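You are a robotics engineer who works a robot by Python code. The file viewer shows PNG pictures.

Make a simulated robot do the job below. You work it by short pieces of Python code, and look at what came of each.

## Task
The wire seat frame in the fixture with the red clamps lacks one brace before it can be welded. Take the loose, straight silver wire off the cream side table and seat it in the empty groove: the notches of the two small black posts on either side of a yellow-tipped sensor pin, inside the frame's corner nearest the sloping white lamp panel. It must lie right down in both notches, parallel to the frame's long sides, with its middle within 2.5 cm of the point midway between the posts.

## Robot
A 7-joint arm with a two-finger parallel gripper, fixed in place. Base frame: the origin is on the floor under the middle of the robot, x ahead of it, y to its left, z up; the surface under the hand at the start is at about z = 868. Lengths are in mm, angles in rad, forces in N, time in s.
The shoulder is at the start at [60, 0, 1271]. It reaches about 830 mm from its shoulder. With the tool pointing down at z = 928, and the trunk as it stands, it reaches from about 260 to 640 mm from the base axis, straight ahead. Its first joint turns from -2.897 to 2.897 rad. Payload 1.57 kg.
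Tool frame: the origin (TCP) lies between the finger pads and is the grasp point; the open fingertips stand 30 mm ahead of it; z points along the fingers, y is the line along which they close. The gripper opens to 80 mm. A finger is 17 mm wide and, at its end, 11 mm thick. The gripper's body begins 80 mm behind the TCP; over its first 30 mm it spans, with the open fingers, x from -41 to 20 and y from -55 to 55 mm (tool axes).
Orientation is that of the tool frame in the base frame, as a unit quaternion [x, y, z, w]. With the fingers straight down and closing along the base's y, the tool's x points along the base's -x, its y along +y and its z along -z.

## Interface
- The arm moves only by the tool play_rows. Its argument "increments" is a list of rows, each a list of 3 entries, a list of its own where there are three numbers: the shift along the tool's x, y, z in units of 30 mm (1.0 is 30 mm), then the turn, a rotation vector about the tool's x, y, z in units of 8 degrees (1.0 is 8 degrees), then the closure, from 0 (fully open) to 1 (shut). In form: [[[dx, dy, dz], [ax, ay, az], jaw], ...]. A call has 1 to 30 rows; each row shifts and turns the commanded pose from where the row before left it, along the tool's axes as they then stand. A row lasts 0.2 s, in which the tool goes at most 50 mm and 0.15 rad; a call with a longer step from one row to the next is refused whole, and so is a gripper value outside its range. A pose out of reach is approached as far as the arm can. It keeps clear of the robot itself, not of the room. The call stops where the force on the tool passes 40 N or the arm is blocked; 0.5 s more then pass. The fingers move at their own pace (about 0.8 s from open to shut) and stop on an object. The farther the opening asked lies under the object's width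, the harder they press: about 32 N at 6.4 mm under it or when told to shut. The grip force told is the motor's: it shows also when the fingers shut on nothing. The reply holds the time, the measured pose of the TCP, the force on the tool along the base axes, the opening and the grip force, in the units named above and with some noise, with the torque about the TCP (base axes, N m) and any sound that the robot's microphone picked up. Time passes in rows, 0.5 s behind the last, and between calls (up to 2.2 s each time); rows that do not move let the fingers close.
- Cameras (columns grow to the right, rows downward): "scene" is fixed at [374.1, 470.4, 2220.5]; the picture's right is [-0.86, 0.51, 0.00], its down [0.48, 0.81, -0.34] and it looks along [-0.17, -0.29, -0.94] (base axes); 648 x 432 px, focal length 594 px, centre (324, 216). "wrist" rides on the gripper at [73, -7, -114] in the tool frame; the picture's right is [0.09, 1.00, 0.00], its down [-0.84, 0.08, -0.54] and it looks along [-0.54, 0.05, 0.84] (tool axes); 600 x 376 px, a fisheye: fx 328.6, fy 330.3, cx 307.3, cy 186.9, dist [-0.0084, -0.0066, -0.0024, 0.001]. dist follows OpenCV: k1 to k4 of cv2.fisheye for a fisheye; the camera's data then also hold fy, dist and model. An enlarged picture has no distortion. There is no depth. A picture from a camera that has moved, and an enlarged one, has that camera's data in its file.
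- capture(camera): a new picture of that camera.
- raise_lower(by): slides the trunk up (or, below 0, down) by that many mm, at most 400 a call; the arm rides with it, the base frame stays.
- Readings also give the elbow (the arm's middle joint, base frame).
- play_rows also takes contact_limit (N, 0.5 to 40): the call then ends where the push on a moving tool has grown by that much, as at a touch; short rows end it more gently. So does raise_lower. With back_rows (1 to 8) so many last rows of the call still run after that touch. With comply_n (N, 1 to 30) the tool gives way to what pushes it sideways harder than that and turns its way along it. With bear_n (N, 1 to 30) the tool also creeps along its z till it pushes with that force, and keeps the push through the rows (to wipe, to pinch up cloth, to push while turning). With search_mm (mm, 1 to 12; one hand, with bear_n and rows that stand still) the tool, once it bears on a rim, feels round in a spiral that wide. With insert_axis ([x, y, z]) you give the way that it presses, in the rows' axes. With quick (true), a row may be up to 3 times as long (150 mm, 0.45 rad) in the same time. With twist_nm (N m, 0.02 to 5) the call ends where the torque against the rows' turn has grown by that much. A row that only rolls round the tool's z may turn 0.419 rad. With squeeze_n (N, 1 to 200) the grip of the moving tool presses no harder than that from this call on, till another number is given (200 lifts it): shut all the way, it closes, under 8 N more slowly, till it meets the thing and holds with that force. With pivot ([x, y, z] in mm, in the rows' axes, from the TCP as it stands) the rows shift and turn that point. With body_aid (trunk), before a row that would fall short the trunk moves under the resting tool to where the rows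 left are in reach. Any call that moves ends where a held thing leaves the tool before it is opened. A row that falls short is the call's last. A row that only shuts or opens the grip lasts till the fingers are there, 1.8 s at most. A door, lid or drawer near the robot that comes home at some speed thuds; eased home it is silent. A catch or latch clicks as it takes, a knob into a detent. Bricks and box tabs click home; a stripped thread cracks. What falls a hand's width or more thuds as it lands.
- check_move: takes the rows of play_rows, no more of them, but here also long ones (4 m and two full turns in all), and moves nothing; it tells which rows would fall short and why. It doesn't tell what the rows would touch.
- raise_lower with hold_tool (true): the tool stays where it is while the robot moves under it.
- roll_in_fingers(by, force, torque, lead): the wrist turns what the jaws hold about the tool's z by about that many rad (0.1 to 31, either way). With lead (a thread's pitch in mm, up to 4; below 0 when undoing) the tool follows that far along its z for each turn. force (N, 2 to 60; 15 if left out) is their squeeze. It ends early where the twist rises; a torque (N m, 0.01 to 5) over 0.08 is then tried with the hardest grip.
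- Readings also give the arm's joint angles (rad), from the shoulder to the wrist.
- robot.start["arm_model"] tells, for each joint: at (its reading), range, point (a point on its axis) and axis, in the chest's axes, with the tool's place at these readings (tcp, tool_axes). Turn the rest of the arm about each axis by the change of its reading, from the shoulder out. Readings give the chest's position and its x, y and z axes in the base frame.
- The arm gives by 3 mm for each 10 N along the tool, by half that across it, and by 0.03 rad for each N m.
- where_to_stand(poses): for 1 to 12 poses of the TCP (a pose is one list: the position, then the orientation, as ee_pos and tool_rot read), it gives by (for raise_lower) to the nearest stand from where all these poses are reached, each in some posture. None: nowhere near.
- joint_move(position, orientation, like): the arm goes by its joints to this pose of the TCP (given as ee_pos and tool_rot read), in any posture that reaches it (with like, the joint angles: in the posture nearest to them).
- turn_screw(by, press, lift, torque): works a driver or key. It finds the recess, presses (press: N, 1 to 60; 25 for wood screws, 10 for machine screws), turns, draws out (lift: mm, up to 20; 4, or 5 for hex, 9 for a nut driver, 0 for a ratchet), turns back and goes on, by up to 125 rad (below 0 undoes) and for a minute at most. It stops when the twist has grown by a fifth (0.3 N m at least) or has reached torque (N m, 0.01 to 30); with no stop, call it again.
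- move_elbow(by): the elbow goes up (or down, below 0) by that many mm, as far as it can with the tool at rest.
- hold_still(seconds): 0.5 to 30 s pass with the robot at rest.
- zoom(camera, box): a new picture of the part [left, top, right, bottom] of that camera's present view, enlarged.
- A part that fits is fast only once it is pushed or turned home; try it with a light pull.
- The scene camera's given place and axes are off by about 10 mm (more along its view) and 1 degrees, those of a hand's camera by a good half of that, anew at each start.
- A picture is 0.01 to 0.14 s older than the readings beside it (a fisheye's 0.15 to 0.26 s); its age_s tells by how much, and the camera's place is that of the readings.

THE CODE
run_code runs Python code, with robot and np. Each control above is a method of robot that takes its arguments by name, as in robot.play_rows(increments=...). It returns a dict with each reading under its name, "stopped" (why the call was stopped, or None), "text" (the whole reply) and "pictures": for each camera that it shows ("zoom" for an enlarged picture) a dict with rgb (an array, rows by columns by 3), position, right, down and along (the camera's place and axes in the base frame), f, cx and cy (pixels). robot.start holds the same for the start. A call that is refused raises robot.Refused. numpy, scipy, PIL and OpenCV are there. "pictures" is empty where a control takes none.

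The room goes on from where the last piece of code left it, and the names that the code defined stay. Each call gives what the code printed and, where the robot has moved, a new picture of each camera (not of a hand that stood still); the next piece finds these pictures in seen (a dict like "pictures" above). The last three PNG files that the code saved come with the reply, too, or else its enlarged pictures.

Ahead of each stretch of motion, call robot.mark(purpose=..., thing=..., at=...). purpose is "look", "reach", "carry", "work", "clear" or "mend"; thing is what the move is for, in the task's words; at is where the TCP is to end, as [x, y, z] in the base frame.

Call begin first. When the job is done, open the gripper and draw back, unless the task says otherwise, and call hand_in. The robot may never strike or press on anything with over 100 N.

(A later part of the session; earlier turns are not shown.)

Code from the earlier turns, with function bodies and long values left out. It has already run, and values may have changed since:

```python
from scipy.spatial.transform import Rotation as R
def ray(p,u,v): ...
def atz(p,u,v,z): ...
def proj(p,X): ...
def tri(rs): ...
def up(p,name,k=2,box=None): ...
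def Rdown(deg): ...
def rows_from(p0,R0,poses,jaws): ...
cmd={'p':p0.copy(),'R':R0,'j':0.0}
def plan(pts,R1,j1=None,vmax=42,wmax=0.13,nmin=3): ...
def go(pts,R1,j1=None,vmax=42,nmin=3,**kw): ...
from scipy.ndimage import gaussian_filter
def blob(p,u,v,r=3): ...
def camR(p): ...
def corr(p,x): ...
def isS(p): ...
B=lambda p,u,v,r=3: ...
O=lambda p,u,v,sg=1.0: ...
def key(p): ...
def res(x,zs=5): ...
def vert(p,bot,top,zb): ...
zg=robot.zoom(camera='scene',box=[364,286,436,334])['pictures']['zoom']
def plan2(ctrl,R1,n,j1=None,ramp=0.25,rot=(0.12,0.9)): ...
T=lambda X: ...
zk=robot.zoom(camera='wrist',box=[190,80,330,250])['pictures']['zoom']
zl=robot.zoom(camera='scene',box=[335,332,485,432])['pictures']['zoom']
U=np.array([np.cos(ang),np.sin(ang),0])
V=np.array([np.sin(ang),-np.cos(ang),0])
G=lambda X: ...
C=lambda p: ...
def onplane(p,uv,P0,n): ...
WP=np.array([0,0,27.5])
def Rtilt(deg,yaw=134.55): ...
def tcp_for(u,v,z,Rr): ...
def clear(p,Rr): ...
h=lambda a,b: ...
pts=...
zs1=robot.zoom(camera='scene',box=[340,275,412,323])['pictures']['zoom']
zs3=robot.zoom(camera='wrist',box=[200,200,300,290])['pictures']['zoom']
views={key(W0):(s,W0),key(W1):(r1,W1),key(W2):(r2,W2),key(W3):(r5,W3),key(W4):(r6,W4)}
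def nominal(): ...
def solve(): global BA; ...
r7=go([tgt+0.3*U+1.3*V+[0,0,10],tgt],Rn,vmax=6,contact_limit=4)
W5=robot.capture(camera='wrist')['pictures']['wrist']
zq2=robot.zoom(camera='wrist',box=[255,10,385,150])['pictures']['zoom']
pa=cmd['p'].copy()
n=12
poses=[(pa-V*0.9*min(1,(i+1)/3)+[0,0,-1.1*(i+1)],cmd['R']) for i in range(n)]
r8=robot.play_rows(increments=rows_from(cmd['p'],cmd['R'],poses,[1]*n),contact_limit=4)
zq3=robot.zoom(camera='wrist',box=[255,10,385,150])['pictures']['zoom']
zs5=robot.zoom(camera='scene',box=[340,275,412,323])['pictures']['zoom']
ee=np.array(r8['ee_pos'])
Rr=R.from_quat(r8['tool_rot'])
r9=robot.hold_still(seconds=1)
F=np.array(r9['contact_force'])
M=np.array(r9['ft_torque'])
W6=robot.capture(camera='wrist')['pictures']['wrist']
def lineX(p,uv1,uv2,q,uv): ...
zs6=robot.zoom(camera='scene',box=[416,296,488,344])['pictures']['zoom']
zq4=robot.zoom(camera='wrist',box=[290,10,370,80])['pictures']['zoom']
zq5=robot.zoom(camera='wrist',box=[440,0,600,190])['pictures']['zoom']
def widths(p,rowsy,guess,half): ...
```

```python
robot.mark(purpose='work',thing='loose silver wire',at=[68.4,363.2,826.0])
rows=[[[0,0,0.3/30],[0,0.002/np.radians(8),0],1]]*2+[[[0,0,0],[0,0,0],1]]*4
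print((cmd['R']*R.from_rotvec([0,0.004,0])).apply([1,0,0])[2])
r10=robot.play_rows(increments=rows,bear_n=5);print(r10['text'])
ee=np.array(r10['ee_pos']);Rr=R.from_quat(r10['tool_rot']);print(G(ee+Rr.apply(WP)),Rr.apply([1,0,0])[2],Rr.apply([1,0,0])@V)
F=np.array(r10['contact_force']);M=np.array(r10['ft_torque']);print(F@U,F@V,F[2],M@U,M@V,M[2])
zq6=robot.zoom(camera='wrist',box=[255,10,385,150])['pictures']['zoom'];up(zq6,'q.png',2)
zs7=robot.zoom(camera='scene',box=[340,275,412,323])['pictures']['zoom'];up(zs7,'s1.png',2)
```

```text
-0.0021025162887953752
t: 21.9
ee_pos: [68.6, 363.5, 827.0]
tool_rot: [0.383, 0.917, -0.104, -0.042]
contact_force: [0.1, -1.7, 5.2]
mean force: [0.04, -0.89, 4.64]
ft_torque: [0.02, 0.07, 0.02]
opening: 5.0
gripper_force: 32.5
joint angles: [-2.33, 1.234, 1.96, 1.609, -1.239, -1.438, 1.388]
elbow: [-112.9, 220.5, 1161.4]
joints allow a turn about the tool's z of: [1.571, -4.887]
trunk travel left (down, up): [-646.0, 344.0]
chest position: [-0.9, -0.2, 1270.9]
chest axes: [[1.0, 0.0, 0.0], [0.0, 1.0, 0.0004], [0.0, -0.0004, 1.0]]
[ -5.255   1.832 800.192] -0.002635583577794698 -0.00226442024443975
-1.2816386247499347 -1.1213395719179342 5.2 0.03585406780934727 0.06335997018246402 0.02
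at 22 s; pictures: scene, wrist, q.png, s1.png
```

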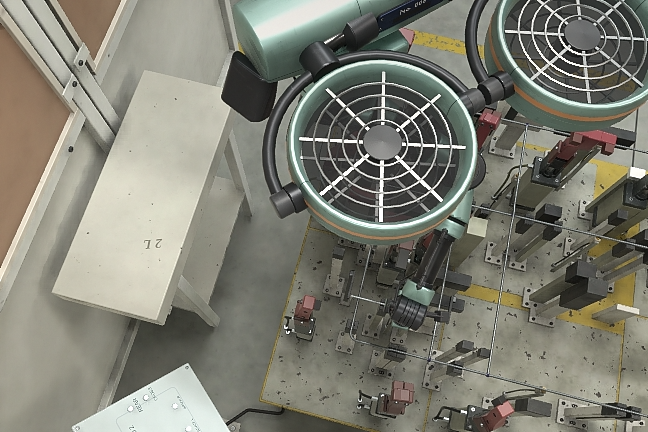

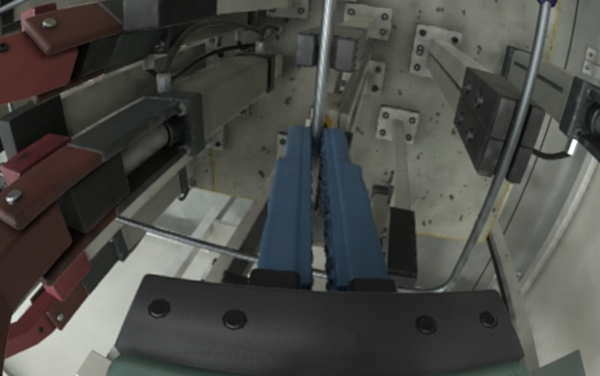

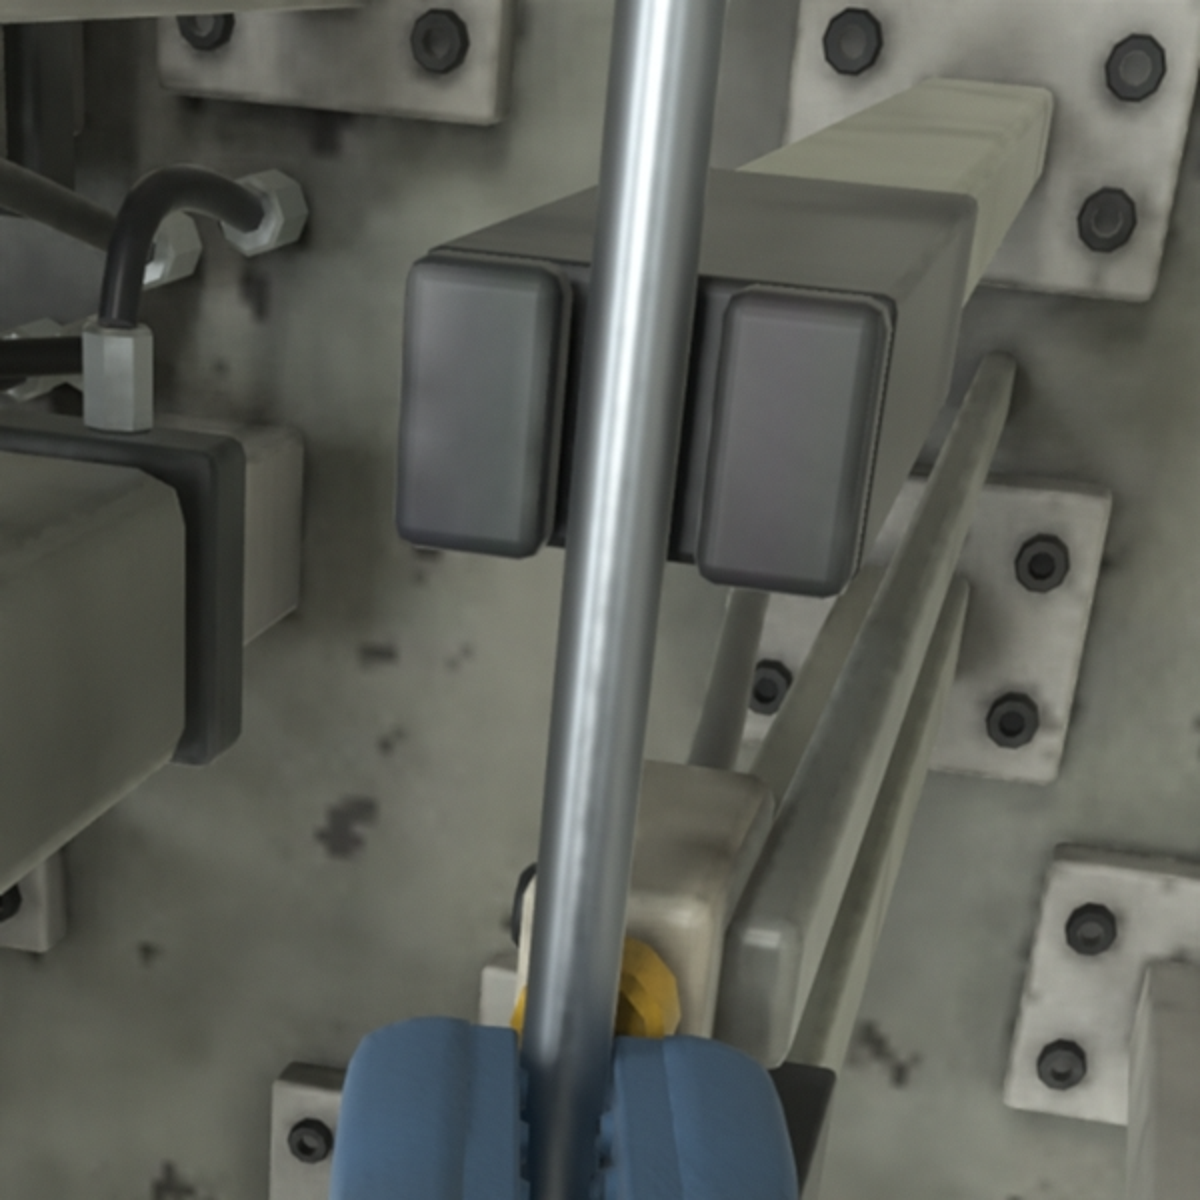

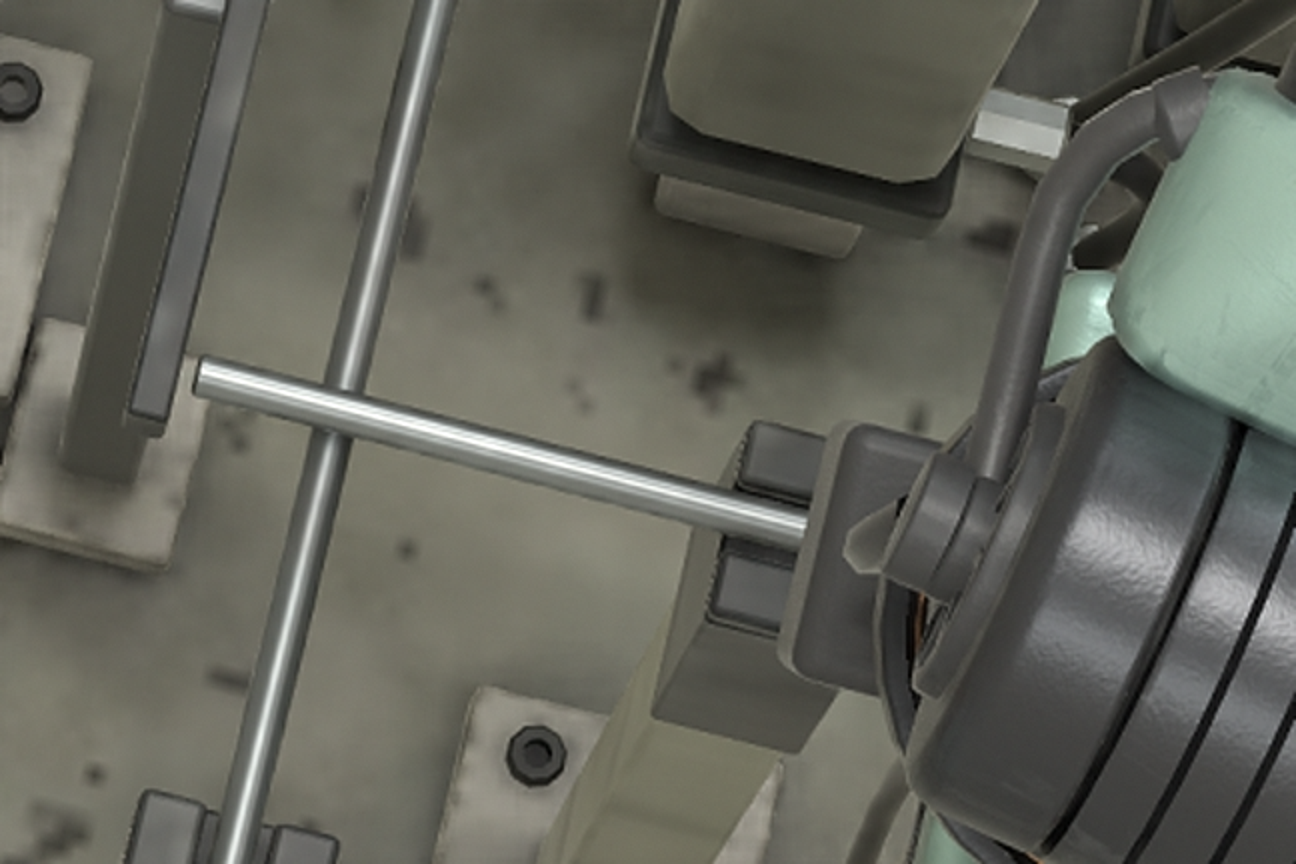

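```python
robot.mark(purpose='clear',thing='loose silver wire',at=[69.0,363.8,829.0])
r11=robot.play_rows(increments=[[[0,0,-1.2/30],[0,0,0],1.0],[[0,0,-0.3/30],[0,0,0],0.88],[[0,0,0],[0,0,0],0.78]]);print(r11['text'])
zq7=robot.zoom(camera='wrist',box=[255,10,385,150])['pictures']['zoom'];up(zq7,'q.png',2)
zq8=robot.zoom(camera='wrist',box=[270,150,360,290])['pictures']['zoom'];up(zq8,'q2.png',1)
zs8=robot.zoom(camera='scene',box=[340,275,412,323])['pictures']['zoom'];up(zs8,'s1.png',2)
```

```text
t: 22.8
ee_pos: [68.0, 363.6, 826.5]
tool_rot: [0.383, 0.917, -0.104, -0.043]
contact_force: [-0.4, 1.2, -0.1]
ft_torque: [0.0, 0.01, 0.02]
opening: 18.0
gripper_force: 0.0
joint angles: [-2.332, 1.232, 1.962, 1.611, -1.236, -1.436, 1.384]
elbow: [-109.7, 220.0, 1162.5]
joints allow a turn about the tool's z of: [1.571, -4.887]
trunk travel left (down, up): [-646.0, 344.0]
chest position: [-1.0, 0.1, 1270.9]
chest axes: [[1.0, 0.0, 0.0001], [0.0, 1.0, 0.0001], [-0.0001, -0.0001, 1.0]]
at 23 s; pictures: scene, wrist, q.png, q2.png, s1.png
```

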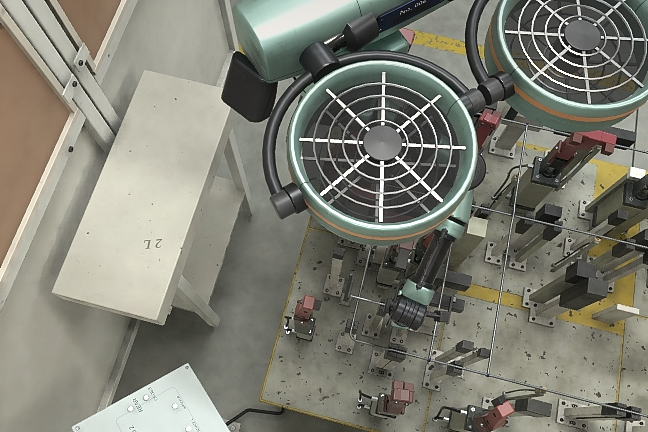

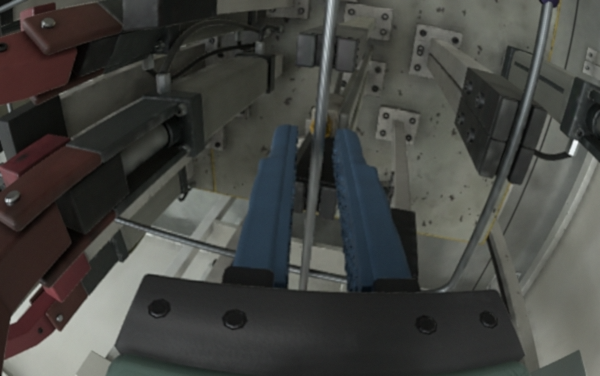

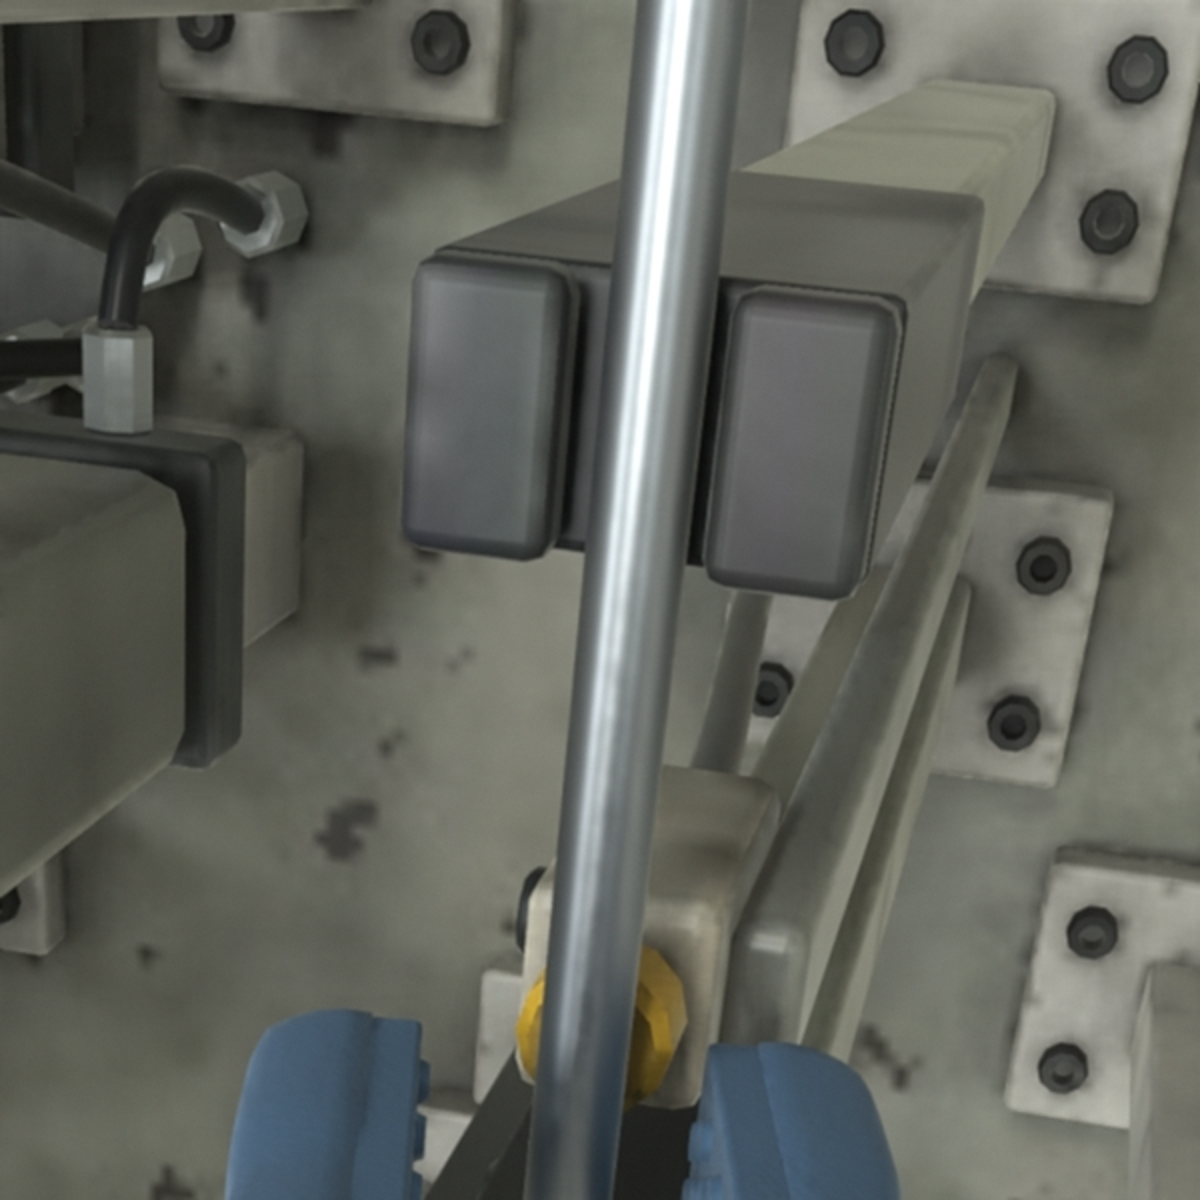

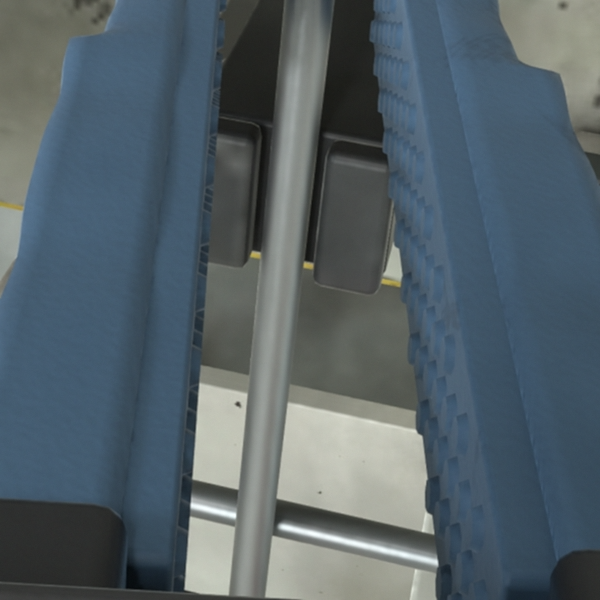

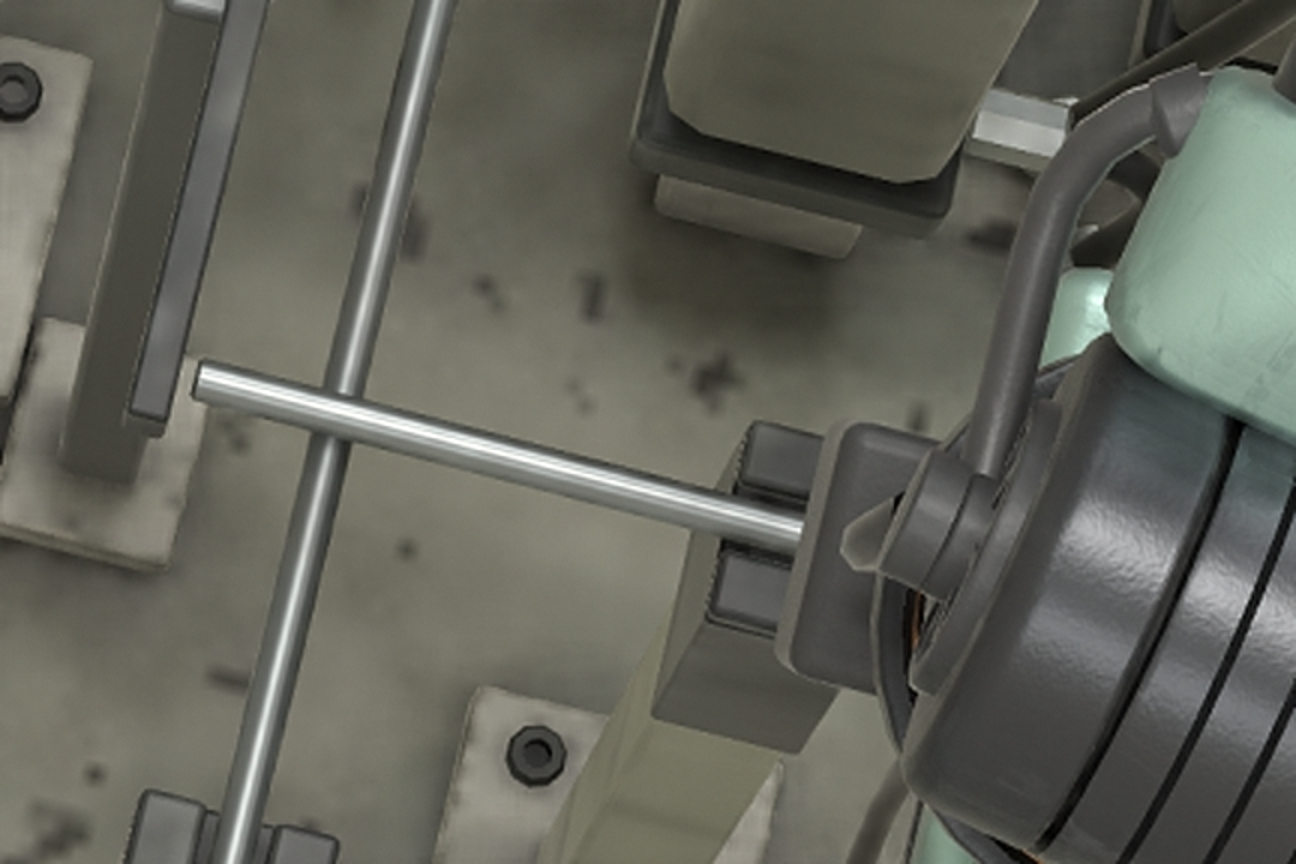

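```python
cmd.update(p=np.array(r11['ee_pos']),R=R.from_quat(r11['tool_rot']),j=0.78)
back=-cmd['R'].apply([0,0,1]);pa=cmd['p']
rows,poses,jaws=plan2([pa+back*70,pa+back*150+V*22,pa+back*235+V*38],cmd['R'],11,j1=0.0,ramp=0.4)
cl=np.array([clear(p,Rr) for p,Rr in poses]);print(cl.T,G(poses[-1][0]))
ck=robot.check_move(increments=rows);print(ck['text'])
if 'every row' in ck['text'] and cl.min()>18:
    robot.mark(purpose='clear',thing='loose silver wire',at=[float(a) for a in poses[-1][0]])
    r12=robot.play_rows(increments=rows);print(r12['text'])
    zf1=robot.zoom(camera='scene',box=[338,268,470,356])['pictures']['zoom'];up(zf1,'s1.png',2)
    zf2=robot.zoom(camera='wrist',box=[220,0,370,150])['pictures']['zoom'];up(zf2,'q.png',2)
```

```text
[[ 28.  26.  28.  31.  39.  58.  85. 113. 136. 152. 157.]
 [ 40.  41.  45.  60.  86. 114. 144. 173. 197. 213. 218.]] [  -4.386   98.153 1055.549]
every row is in reach
t: 25.7
ee_pos: [133.8, 427.4, 1055.6]
tool_rot: [0.382, 0.917, -0.104, -0.045]
contact_force: [-0.5, 0.2, -0.8]
ft_torque: [0.02, 0.0, 0.02]
opening: 78.7
gripper_force: 0.0
joint angles: [-2.1, 1.618, 1.606, 1.525, -1.665, -1.763, 1.361]
elbow: [-63.6, 274.9, 1282.3]
joints allow a turn about the tool's z of: [1.571, -4.363]
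trunk travel left (down, up): [-646.0, 344.0]
chest position: [-0.9, 0.1, 1270.8]
chest axes: [[1.0, 0.0, 0.0], [0.0, 1.0, 0.0001], [0.0, -0.0001, 1.0]]
at 26 s; pictures: scene, wrist, s1.png, q.png
```

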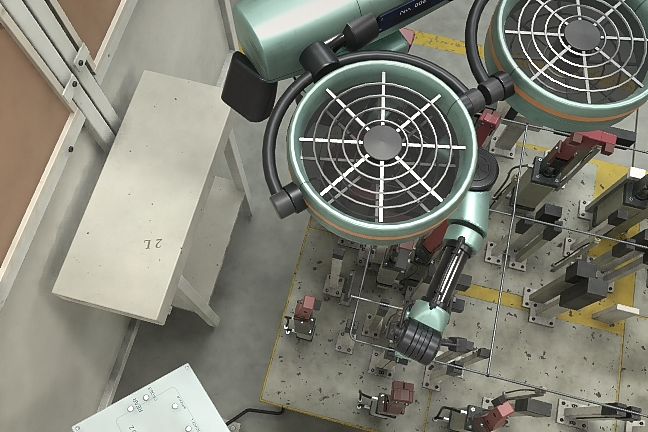

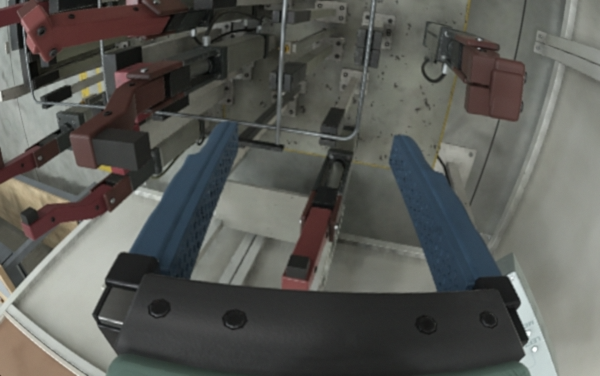

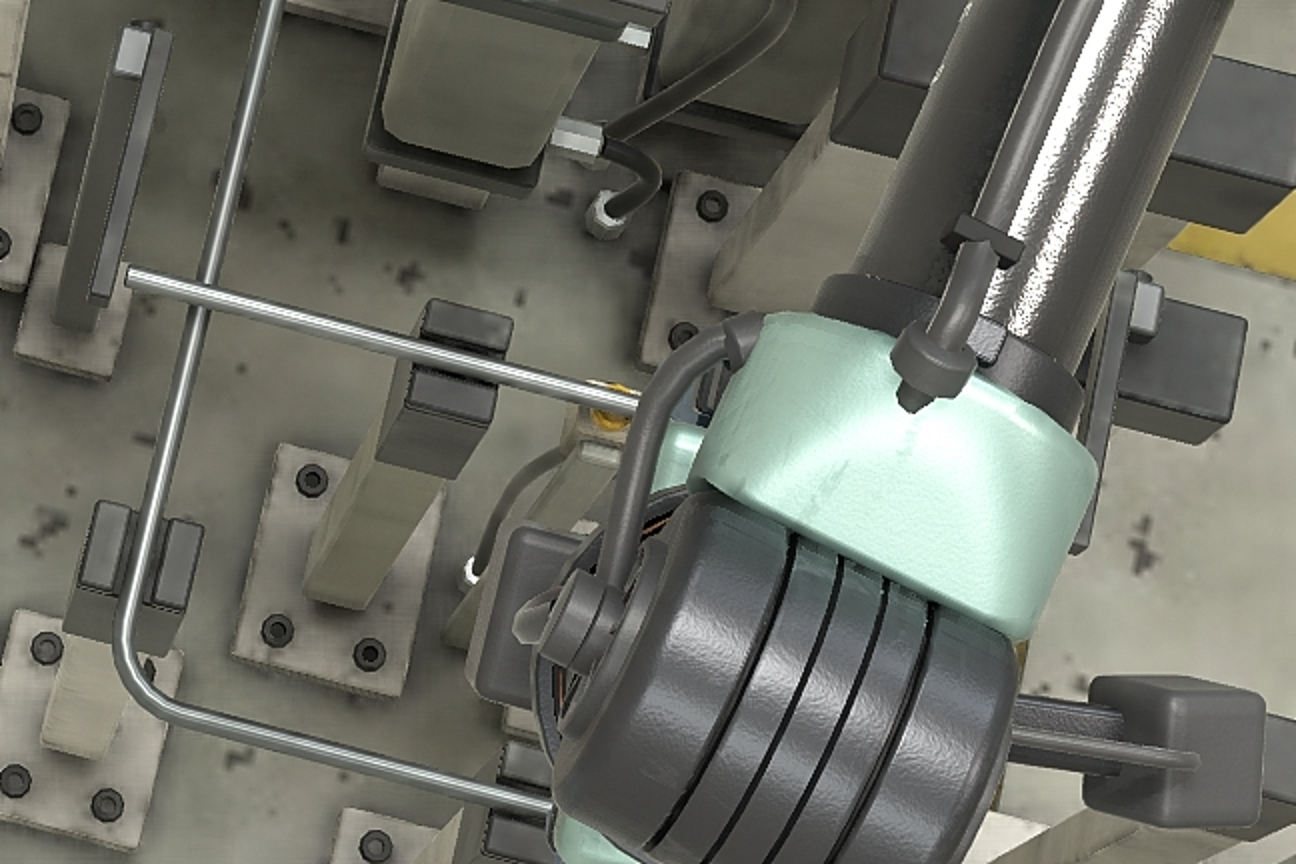

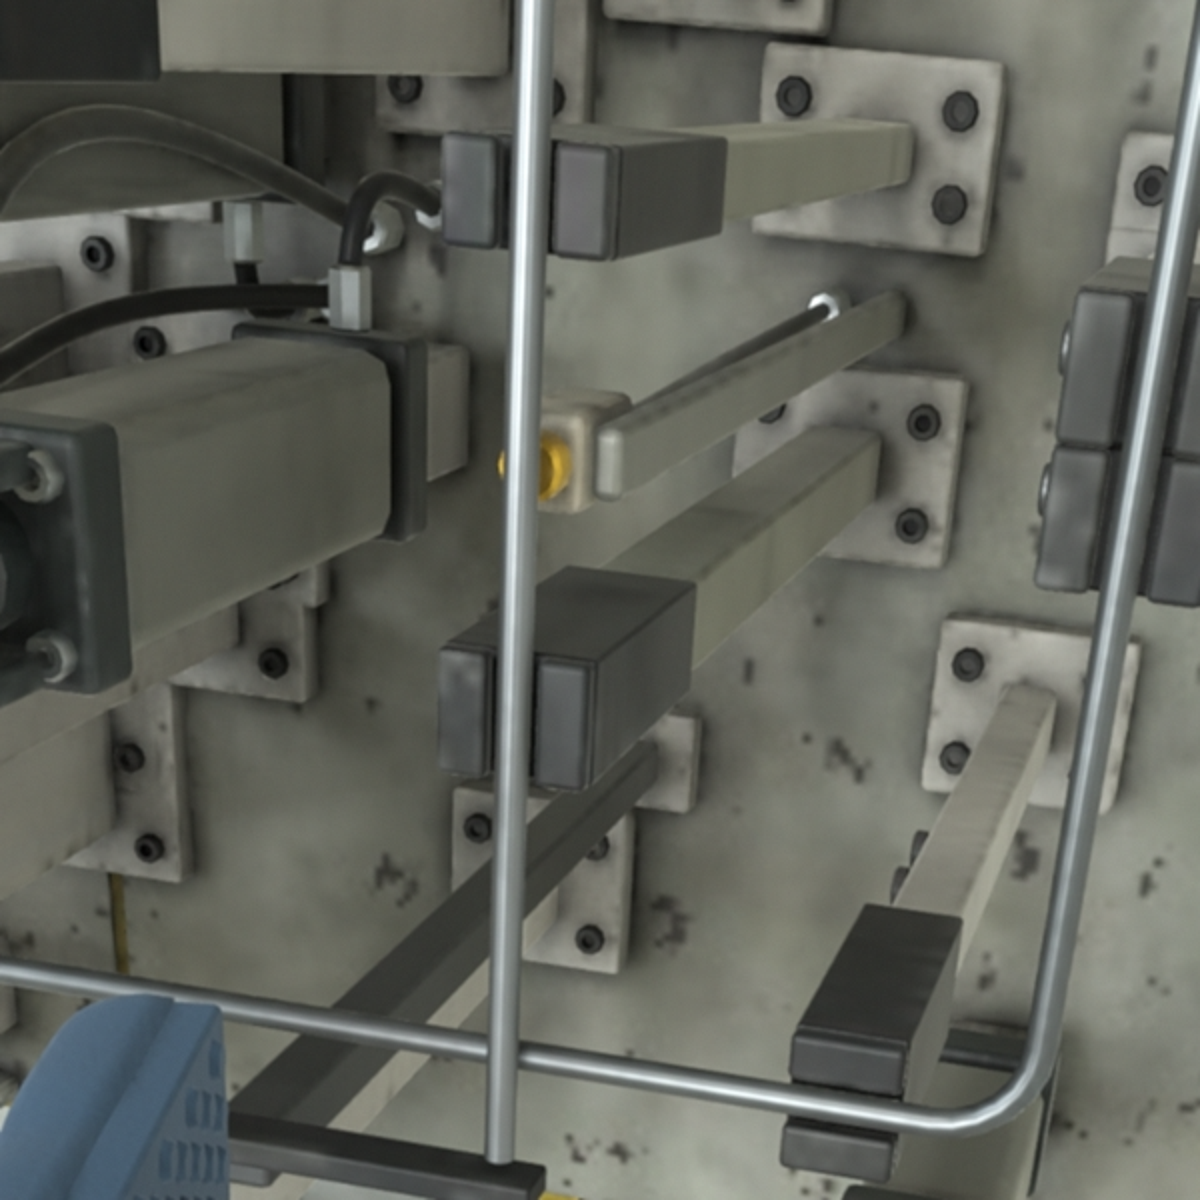

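```python
a=G(atz(C(zf1),*h(127,276),798.5));b=G(atz(C(zf1),*h(634,405),798.5))
c=G(atz(C(zf1),*h(190,715),793));d=G(atz(C(zf1),*h(545,805),793))
an=lambda p,q:np.degrees(np.arctan2(q[1]-p[1],q[0]-p[0]))
mid=(G(atz(C(zg),189,169,798))+G(atz(C(zg),479,242.5,798)))/2
wm=a+(b-a)/np.linalg.norm(b-a)*117.4
print('angle to long side',an(a,b)-an(c,d),'middle offset',wm-mid)
for nm,uv in (('wire@B',(530,195)),('B-',(469,189)),('B+',(581,200)),('wire@A',(514,715)),('A-',(464,710)),('A+',(562,724))):print(nm,G(atz(C(zf2),*h(*uv),798)))
```

```text
angle to long side 0.3196979240294907 middle offset [-7.656  0.147  0.5  ]
wire@B [ 41.2     1.295 798.   ]
B- [ 41.079  -8.72  798.   ]
B+ [ 41.303   9.598 798.   ]
wire@A [-38.743   1.869 798.   ]
A- [-39.18   -7.361 798.   ]
A+ [-39.047  10.693 798.   ]
at 26 s; pictures: none, as the robot has not moved
```

Request:
hand_in()

```text
Handed in.
```

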